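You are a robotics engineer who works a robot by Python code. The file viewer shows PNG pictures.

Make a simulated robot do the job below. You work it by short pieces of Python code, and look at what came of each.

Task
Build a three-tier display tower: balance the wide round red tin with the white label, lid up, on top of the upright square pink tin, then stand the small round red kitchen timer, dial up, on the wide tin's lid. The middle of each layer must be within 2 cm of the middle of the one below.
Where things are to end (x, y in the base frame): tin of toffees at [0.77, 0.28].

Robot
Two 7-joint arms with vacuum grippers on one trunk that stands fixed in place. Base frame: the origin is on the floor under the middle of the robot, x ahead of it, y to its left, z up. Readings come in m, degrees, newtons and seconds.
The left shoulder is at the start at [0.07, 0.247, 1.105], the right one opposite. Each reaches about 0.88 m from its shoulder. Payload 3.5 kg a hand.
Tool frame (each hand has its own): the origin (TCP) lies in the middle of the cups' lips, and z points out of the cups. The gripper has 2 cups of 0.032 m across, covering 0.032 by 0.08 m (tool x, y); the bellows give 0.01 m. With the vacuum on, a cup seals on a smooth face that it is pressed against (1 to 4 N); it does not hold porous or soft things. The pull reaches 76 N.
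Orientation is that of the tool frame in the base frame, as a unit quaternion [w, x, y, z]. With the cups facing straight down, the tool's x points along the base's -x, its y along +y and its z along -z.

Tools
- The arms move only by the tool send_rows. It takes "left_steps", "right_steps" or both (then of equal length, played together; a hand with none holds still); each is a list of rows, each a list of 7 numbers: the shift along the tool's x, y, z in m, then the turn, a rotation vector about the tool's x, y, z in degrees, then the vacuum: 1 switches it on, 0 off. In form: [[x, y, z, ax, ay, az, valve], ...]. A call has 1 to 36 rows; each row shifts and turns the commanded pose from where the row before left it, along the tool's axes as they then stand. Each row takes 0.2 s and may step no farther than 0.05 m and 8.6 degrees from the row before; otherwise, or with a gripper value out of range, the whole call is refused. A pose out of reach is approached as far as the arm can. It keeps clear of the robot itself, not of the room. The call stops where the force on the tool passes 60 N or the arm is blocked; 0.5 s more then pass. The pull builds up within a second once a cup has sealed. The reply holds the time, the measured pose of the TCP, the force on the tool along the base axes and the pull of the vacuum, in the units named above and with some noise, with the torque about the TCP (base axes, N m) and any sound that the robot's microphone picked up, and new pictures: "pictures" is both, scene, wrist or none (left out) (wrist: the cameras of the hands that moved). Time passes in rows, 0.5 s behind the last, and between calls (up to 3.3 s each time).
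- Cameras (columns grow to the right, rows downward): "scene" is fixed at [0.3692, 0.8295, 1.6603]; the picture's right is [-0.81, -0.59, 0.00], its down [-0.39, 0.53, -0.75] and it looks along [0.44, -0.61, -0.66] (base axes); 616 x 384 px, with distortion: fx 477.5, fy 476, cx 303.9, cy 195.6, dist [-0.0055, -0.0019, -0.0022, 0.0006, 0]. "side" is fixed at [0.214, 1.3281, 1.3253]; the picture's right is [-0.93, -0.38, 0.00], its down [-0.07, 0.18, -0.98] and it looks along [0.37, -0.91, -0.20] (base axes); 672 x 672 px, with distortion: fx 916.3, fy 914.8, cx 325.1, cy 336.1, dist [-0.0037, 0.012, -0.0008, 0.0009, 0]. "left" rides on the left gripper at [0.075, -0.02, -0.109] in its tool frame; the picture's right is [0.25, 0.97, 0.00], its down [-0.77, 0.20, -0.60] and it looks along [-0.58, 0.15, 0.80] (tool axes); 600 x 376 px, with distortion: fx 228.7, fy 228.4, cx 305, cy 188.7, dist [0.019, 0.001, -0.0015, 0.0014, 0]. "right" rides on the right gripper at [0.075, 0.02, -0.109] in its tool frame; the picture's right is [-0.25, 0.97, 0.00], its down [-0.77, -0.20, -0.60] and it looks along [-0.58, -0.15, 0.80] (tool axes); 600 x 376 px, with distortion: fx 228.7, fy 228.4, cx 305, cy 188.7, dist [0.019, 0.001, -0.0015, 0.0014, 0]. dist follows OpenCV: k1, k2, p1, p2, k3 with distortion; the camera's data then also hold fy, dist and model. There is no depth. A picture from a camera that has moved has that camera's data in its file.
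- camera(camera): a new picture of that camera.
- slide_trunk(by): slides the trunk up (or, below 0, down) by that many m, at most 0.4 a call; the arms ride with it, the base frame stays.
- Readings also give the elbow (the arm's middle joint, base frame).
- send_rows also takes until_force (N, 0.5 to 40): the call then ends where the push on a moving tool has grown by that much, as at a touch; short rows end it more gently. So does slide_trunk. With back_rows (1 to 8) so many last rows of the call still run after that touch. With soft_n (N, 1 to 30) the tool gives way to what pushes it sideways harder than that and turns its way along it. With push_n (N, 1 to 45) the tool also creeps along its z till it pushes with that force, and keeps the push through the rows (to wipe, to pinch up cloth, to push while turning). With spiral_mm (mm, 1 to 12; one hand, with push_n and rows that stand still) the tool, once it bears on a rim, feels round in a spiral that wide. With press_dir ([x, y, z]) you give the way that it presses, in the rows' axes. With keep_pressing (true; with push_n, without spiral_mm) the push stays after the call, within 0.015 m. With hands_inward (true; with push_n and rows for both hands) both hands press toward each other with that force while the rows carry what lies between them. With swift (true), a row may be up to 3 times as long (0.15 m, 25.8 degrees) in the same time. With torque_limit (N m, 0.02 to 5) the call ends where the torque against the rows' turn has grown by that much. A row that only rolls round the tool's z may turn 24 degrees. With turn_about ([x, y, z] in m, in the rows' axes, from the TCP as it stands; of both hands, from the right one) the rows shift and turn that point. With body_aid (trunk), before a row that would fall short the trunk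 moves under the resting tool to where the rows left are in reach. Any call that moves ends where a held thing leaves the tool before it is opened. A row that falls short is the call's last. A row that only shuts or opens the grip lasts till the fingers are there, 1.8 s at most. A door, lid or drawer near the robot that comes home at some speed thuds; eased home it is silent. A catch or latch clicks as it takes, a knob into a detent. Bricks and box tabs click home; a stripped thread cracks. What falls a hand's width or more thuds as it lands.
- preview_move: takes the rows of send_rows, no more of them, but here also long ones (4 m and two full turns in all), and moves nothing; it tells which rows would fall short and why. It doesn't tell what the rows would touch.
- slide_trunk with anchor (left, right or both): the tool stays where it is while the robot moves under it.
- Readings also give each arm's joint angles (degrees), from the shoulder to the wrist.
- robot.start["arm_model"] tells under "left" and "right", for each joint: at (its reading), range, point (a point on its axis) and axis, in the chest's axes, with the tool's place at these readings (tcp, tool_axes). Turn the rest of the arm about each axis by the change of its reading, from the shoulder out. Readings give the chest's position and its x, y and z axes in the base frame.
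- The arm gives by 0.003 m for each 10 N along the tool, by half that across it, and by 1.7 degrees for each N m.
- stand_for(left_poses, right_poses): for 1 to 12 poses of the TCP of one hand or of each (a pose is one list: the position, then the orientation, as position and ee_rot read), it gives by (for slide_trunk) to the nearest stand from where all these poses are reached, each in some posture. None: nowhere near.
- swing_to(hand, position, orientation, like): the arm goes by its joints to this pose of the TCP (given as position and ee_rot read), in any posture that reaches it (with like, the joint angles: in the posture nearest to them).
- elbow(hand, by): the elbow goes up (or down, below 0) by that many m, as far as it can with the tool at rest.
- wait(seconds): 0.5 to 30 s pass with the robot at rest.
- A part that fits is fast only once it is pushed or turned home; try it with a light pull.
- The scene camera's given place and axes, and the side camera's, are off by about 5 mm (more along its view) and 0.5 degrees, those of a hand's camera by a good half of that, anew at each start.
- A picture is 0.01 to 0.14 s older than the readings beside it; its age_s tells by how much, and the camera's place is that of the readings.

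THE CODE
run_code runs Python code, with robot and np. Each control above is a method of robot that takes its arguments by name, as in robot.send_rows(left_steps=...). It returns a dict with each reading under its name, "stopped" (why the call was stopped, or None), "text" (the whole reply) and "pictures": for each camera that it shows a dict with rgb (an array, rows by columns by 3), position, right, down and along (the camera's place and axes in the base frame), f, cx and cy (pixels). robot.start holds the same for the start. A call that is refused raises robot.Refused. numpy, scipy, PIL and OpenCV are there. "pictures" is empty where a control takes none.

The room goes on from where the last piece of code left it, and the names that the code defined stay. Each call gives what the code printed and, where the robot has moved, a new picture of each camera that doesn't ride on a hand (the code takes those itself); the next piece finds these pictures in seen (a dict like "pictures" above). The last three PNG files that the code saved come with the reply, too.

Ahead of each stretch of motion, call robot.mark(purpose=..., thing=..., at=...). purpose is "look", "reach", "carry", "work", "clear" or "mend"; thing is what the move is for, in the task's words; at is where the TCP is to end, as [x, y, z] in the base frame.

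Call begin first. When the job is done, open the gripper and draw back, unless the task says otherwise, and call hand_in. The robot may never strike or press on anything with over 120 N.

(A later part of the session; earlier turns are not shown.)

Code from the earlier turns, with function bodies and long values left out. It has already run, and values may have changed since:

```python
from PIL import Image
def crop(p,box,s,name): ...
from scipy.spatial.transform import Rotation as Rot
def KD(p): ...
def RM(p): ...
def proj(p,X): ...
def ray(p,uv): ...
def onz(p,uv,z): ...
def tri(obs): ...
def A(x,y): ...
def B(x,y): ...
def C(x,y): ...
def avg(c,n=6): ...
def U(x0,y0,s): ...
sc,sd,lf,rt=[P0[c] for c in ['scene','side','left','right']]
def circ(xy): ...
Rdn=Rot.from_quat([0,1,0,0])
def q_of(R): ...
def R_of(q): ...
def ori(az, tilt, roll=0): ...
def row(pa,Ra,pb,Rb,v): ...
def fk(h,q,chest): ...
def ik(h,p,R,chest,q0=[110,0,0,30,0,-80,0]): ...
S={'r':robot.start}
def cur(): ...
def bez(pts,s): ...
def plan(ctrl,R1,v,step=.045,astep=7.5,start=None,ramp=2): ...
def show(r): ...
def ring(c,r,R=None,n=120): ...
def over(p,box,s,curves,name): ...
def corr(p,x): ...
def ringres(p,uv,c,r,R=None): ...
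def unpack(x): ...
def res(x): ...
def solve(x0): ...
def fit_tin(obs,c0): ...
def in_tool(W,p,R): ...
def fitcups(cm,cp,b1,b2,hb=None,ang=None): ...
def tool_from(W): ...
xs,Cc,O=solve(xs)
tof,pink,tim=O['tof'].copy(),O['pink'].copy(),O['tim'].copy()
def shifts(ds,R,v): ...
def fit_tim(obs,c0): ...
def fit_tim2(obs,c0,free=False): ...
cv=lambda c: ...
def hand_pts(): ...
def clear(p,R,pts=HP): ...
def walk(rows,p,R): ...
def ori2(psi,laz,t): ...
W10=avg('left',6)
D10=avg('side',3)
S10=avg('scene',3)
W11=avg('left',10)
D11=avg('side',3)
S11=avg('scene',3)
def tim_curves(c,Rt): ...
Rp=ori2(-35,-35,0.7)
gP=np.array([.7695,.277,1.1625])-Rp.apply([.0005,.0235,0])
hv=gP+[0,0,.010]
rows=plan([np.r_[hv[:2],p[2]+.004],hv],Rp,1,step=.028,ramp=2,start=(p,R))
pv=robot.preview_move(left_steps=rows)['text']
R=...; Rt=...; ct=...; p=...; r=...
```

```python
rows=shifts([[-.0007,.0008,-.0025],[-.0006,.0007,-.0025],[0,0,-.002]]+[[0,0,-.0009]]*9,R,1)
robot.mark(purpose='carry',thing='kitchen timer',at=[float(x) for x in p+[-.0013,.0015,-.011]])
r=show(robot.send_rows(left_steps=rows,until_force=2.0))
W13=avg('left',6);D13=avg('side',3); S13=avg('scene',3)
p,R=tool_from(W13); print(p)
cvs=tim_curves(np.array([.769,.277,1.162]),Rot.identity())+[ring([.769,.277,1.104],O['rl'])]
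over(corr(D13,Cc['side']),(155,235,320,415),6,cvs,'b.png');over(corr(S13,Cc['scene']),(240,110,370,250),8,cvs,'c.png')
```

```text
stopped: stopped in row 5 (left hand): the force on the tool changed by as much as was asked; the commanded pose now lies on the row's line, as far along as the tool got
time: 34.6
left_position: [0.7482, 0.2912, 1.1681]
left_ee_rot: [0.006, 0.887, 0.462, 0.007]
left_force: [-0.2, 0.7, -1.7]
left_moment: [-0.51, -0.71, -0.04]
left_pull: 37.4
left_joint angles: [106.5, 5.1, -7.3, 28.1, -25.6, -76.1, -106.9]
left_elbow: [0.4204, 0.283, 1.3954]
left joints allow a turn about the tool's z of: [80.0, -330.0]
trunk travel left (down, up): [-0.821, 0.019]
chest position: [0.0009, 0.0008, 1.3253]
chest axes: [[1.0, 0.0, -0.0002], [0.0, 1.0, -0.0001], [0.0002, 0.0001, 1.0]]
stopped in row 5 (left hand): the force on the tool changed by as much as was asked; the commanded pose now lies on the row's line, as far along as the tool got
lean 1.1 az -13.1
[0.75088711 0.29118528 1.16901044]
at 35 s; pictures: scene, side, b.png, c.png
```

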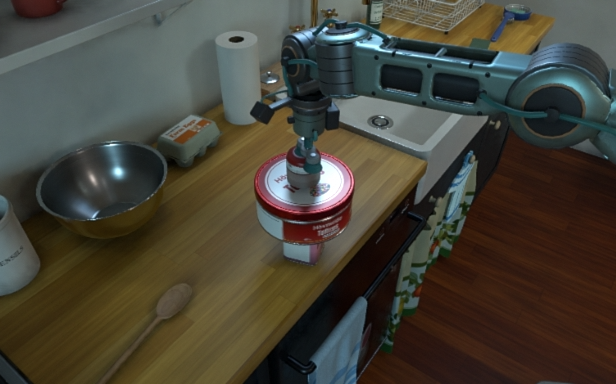

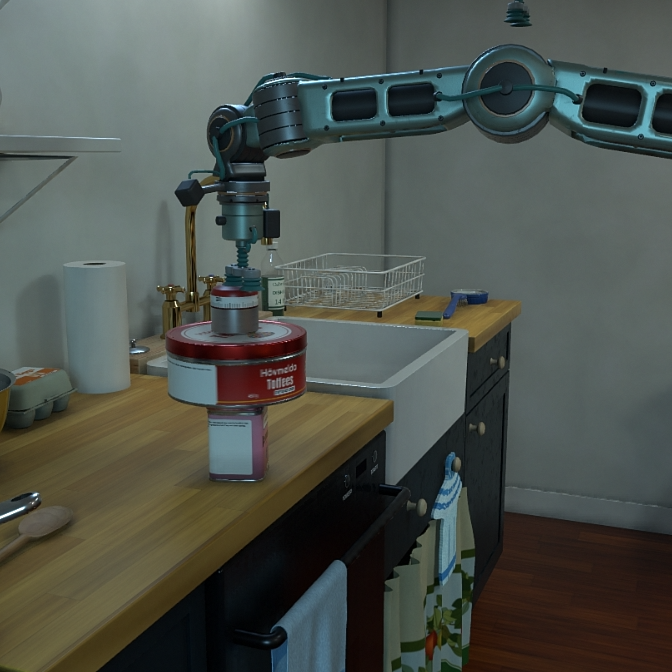

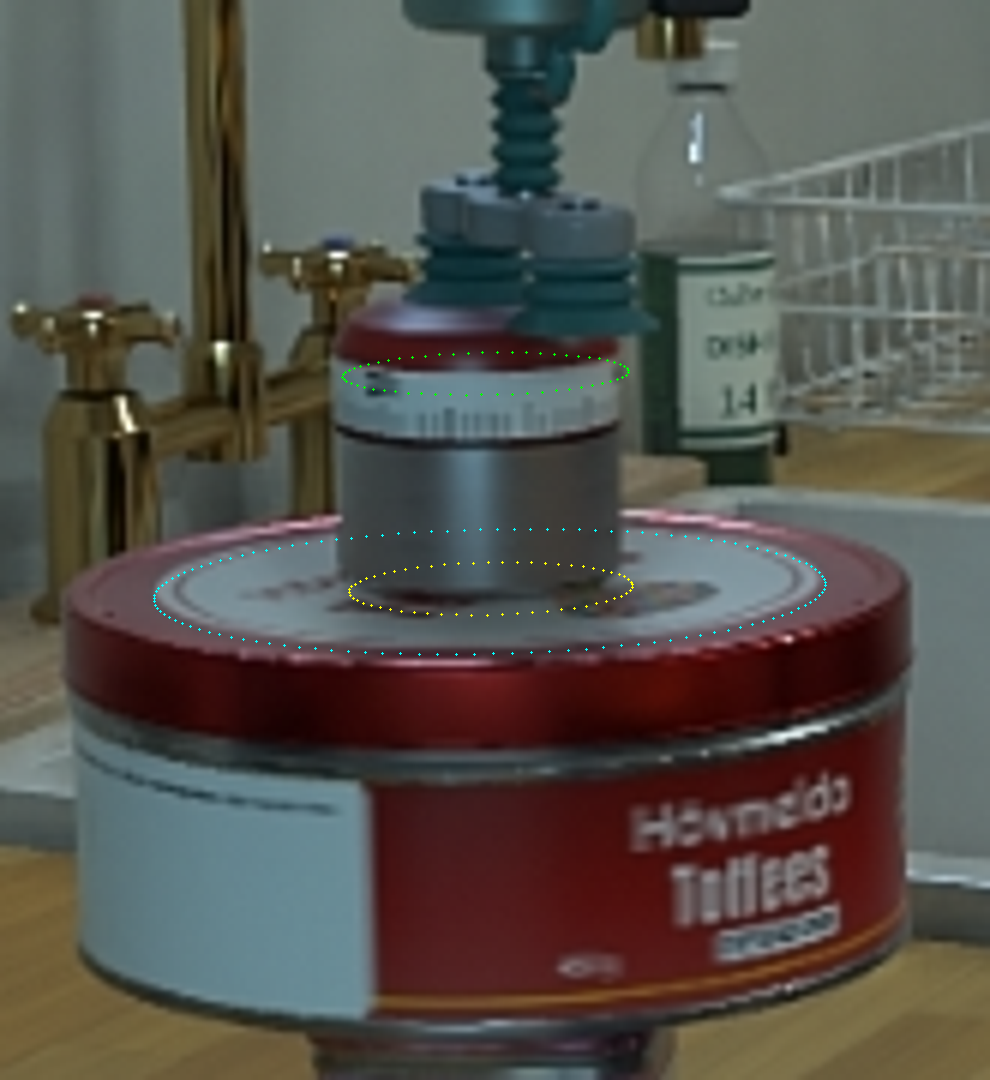

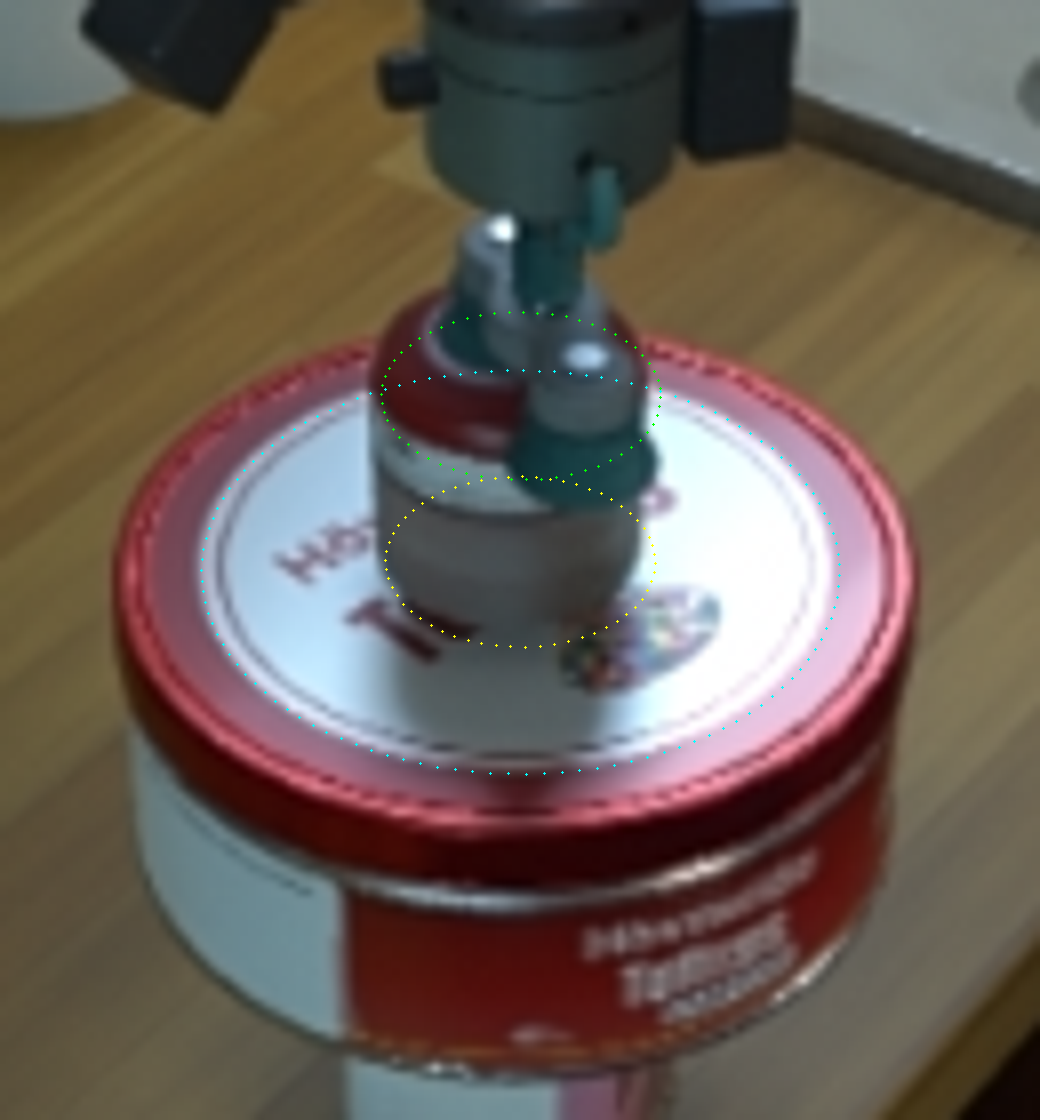

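```python
rows=shifts([[-.0006,-.0003,-.001]]*2+[[0,0,-.001]]*4,R,1)
robot.mark(purpose='carry',thing='kitchen timer',at=[float(x) for x in p+[-.0012,-.0006,-.004]])
r=show(robot.send_rows(left_steps=rows,until_force=4.0))
W14=avg('left',6);D14=avg('side',3); S14=avg('scene',3)
p,R=tool_from(W14); print(p)
over(corr(D14,Cc['side']),(155,235,320,415),6,cvs,'b.png');over(corr(S14,Cc['scene']),(240,110,370,250),8,cvs,'c.png')
```

```text
stopped: stopped in row 3 (left hand): the force on the tool changed by as much as was asked; the commanded pose now lies on the row's line, as far along as the tool got
time: 35.8
left_position: [0.7499, 0.2894, 1.1664]
left_ee_rot: [0.004, 0.885, 0.465, 0.005]
left_force: [-0.9, 0.0, -0.9]
left_moment: [-0.49, -0.68, 0.02]
left_pull: 37.6
left_joint angles: [105.8, 5.1, -6.8, 26.9, -24.9, -77.1, -107.0]
left_elbow: [0.4219, 0.2802, 1.3904]
left joints allow a turn about the tool's z of: [80.0, -330.0]
trunk travel left (down, up): [-0.821, 0.019]
chest position: [0.0004, 0.0006, 1.3253]
chest axes: [[1.0, 0.0, 0.0001], [0.0, 1.0, 0.0001], [-0.0001, -0.0001, 1.0]]
stopped in row 3 (left hand): the force on the tool changed by as much as was asked; the commanded pose now lies on the row's line, as far along as the tool got
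lean 0.7 az -10.9
[0.751751   0.2891724  1.16771592]
at 36 s; pictures: scene, side, b.png, c.png
```

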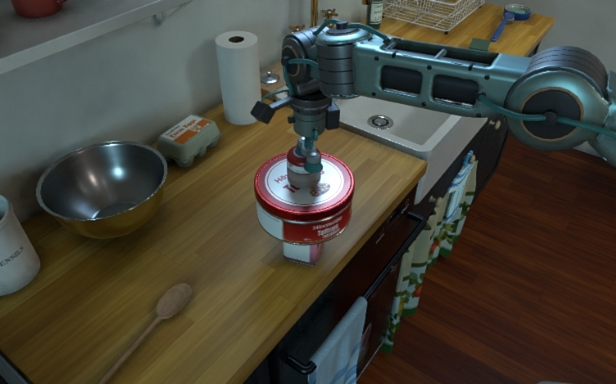

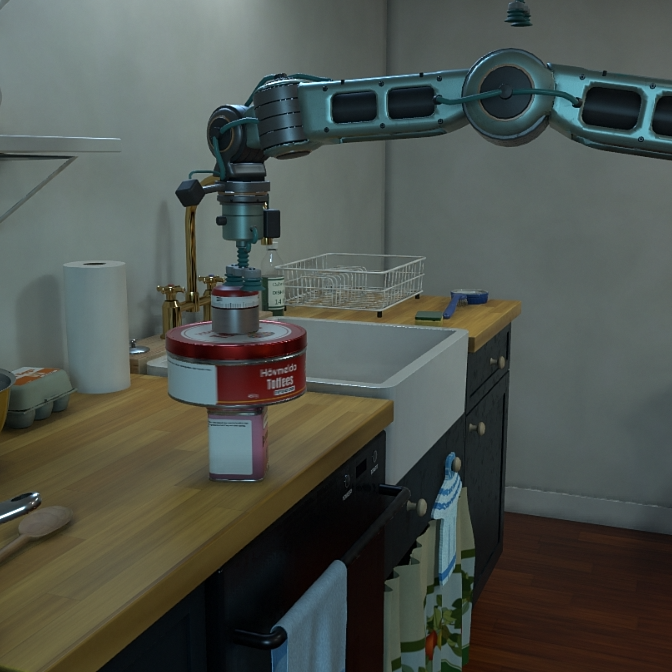

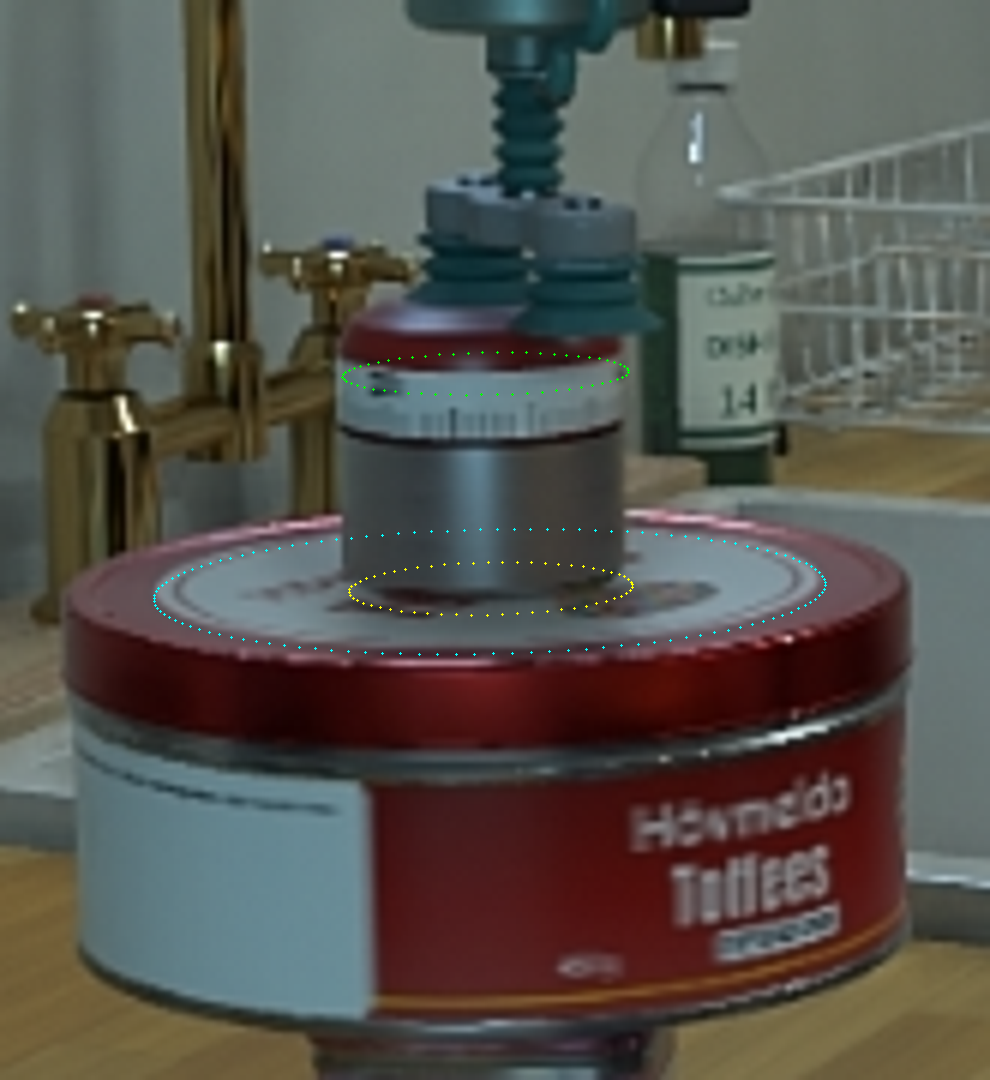

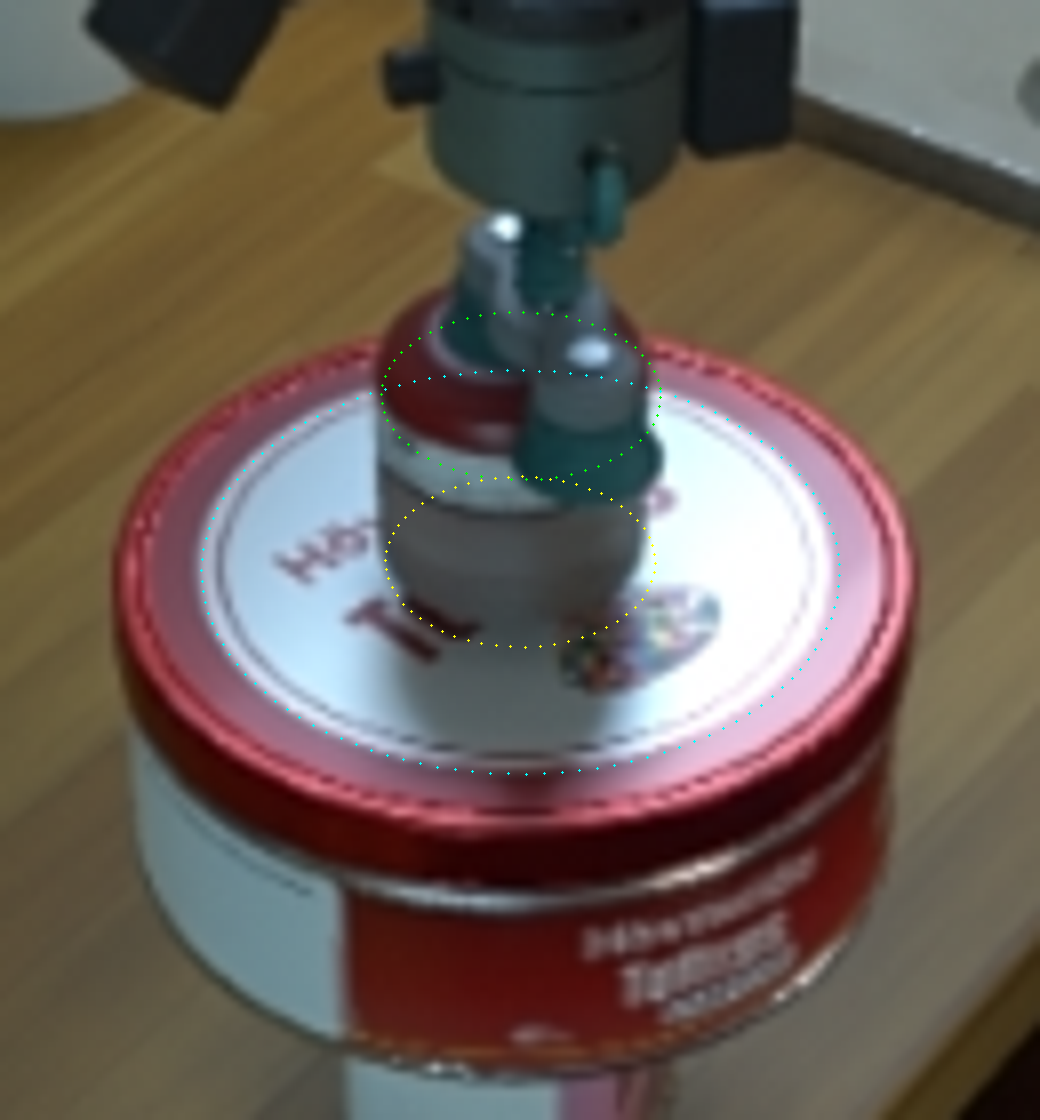

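```python
rows=shifts([[0,0,0]]*3+[[0,0,.001],[0,0,.003],[0,0,.007]],R,0)
ps=p+[0,0,.011]; end=np.array([.60,.30,1.26])
rows+=plan([ps+[-.005,0,.06],end],R,0,step=.04,ramp=2,start=(ps,R))
pv=robot.preview_move(left_steps=rows)['text']; print(len(rows),pv)
if 'every row' in pv:
    robot.mark(purpose='clear',thing='kitchen timer',at=[float(x) for x in end])
    r=show(robot.send_rows(left_steps=rows))
    D15=avg('side',4); S15=avg('scene',4)
    crop(D15,(150,270,330,500),5,'b.png');crop(S15,(240,125,370,275),8,'c.png')
    df=[np.clip(np.abs(a['rgb'].astype(int)-b['rgb'])*3,0,255).astype(np.uint8) for a,b in((S15,sc),(D15,sd))]
    im=np.zeros((672,616+672,3),np.uint8); im[:384,:616]=df[0]; im[:,616:]=df[1]; Image.fromarray(im).save('a.png')
```

```text
13 every row is in reach
stopped: None
time: 39.2
left_position: [0.5964, 0.3011, 1.2595]
left_ee_rot: [0.006, 0.885, 0.465, 0.007]
left_force: [0.1, 0.4, 0.7]
left_moment: [-0.01, 0.01, -0.01]
left_pull: 0.2
left_joint angles: [140.8, -8.0, -27.7, 84.9, -41.3, -53.1, -107.0]
left_elbow: [0.3171, 0.2137, 1.5832]
left joints allow a turn about the tool's z of: [80.0, -340.0]
trunk travel left (down, up): [-0.821, 0.019]
chest position: [0.001, 0.0008, 1.3253]
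chest axes: [[1.0, 0.0001, -0.0003], [-0.0001, 1.0, -0.0001], [0.0003, 0.0001, 1.0]]
lean 1.1 az -12.9
at 39 s; pictures: scene, side, b.png, c.png, a.png
```

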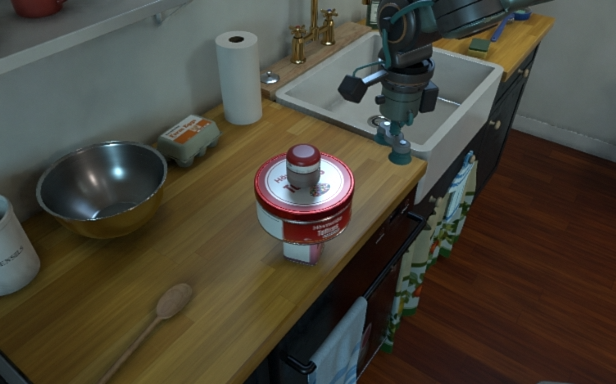

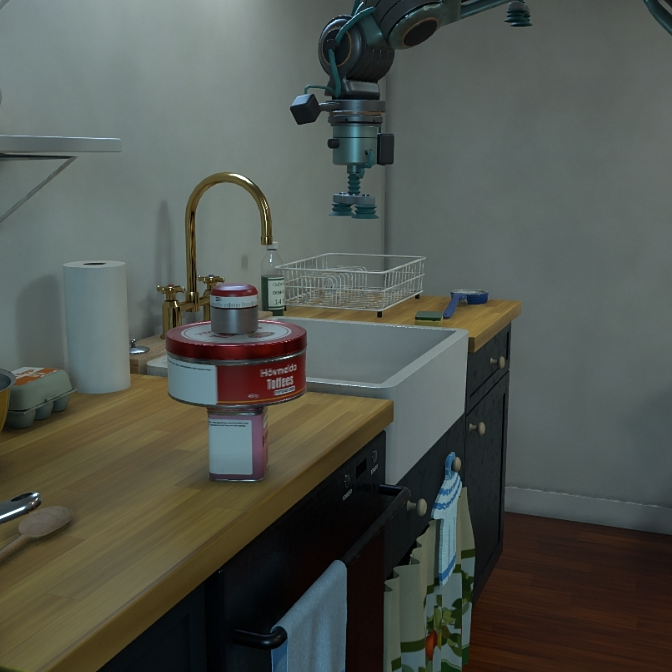

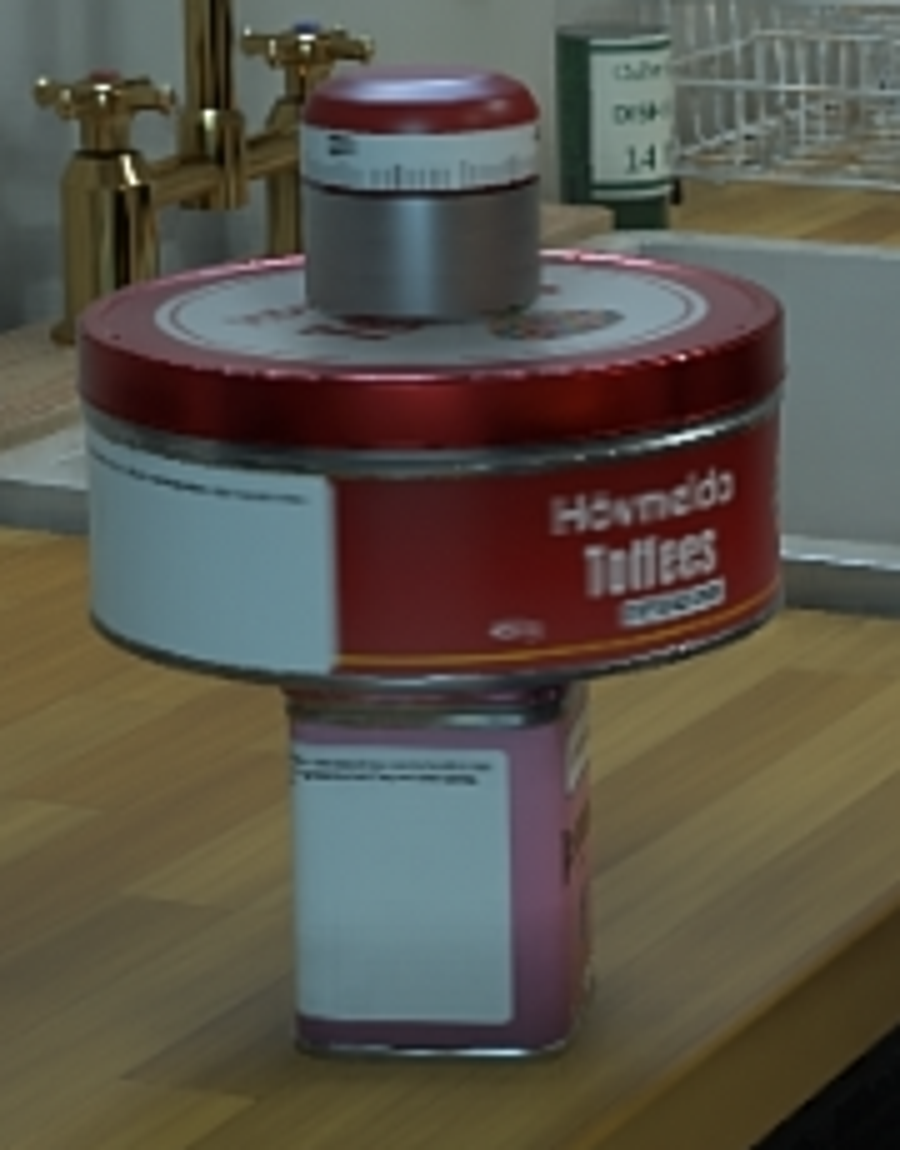

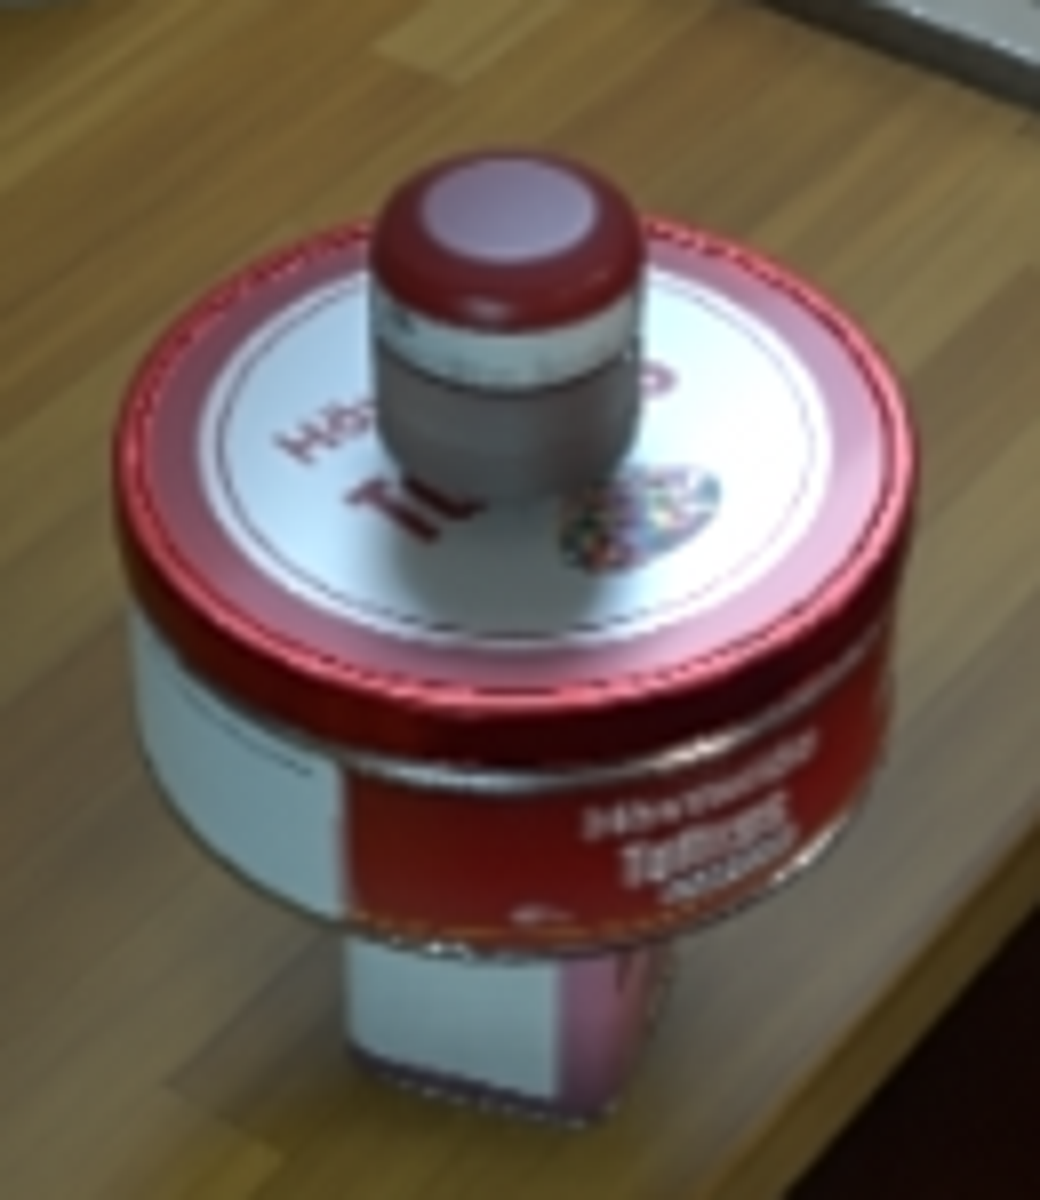

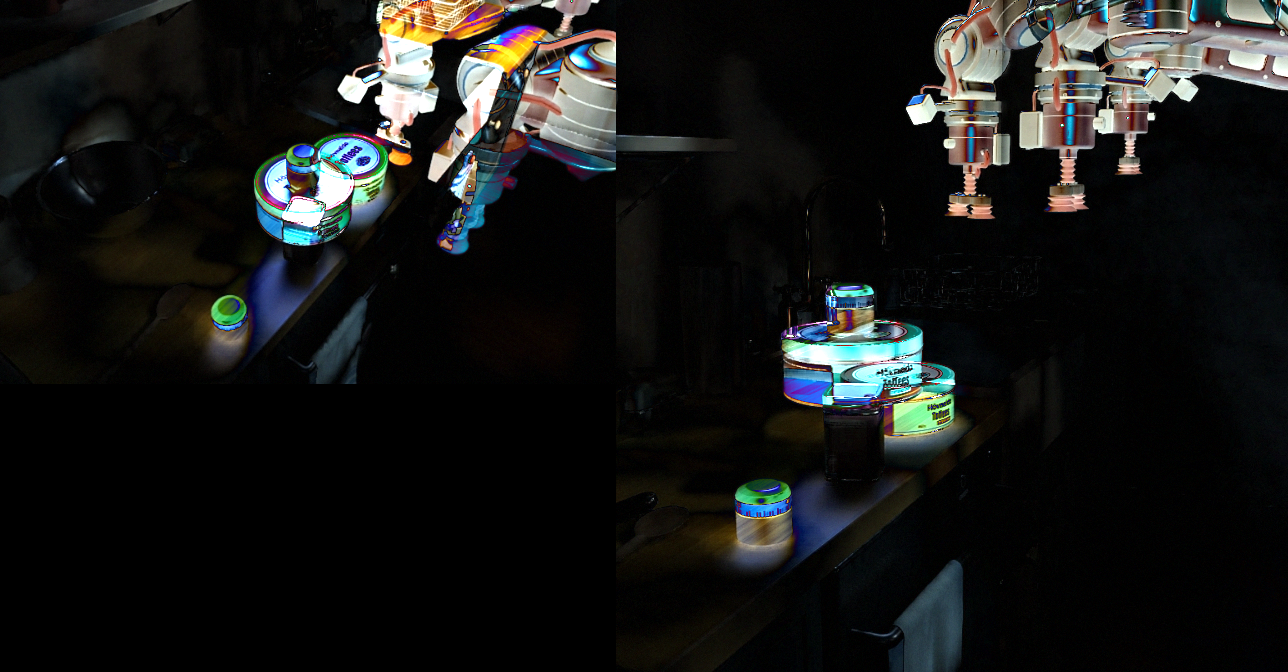

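```python
uX=U(150,270,5);uY=U(240,125,8)
d15,s15=corr(D15,Cc['side']),corr(S15,Cc['scene'])
t,_=tri([(d15,uX((420,77))),(s15,uY((509,210)))])
c,_=fit_tin([('side',D15,'lab',uX([(154,318),(230,280),(640,275),(710,308),(620,347),(430,364),(240,352)])),('side',D15,'bot',uX([(98,628),(175,662),(285,684),(430,690),(580,679),(690,654),(765,622)])),
 ('scene',S15,'lab',uY([(198,445),(240,340),(340,277),(700,280),(795,350),(834,450),(790,552),(680,626),(520,654),(360,627),(240,545)]))],[.77,.277,1.104])
print('timer',t.round(4),'tin',c.round(4),'pink',pink.round(4))
print('offsets mm',1000*np.linalg.norm((t-c)[:2]),1000*np.linalg.norm((c-pink)[:2]),1000*np.linalg.norm(c[:2]-[.77,.28]))
```

```text
top [0.769  0.2778 1.1057] bottom [0.77   0.2777 1.0286] tilt xy [-0.11 -0.72] rms 0.34
timer [0.7723 0.2763 1.167 ] tin [0.769  0.2778 1.1057] pink [0.77   0.2767 1.0256]
offsets mm 3.6153510249865115 1.5132269773843052 2.389511951353519
at 39 s; pictures: none, as the robot has not moved
```

Request:
hand_in()

```text
Handed in.
```

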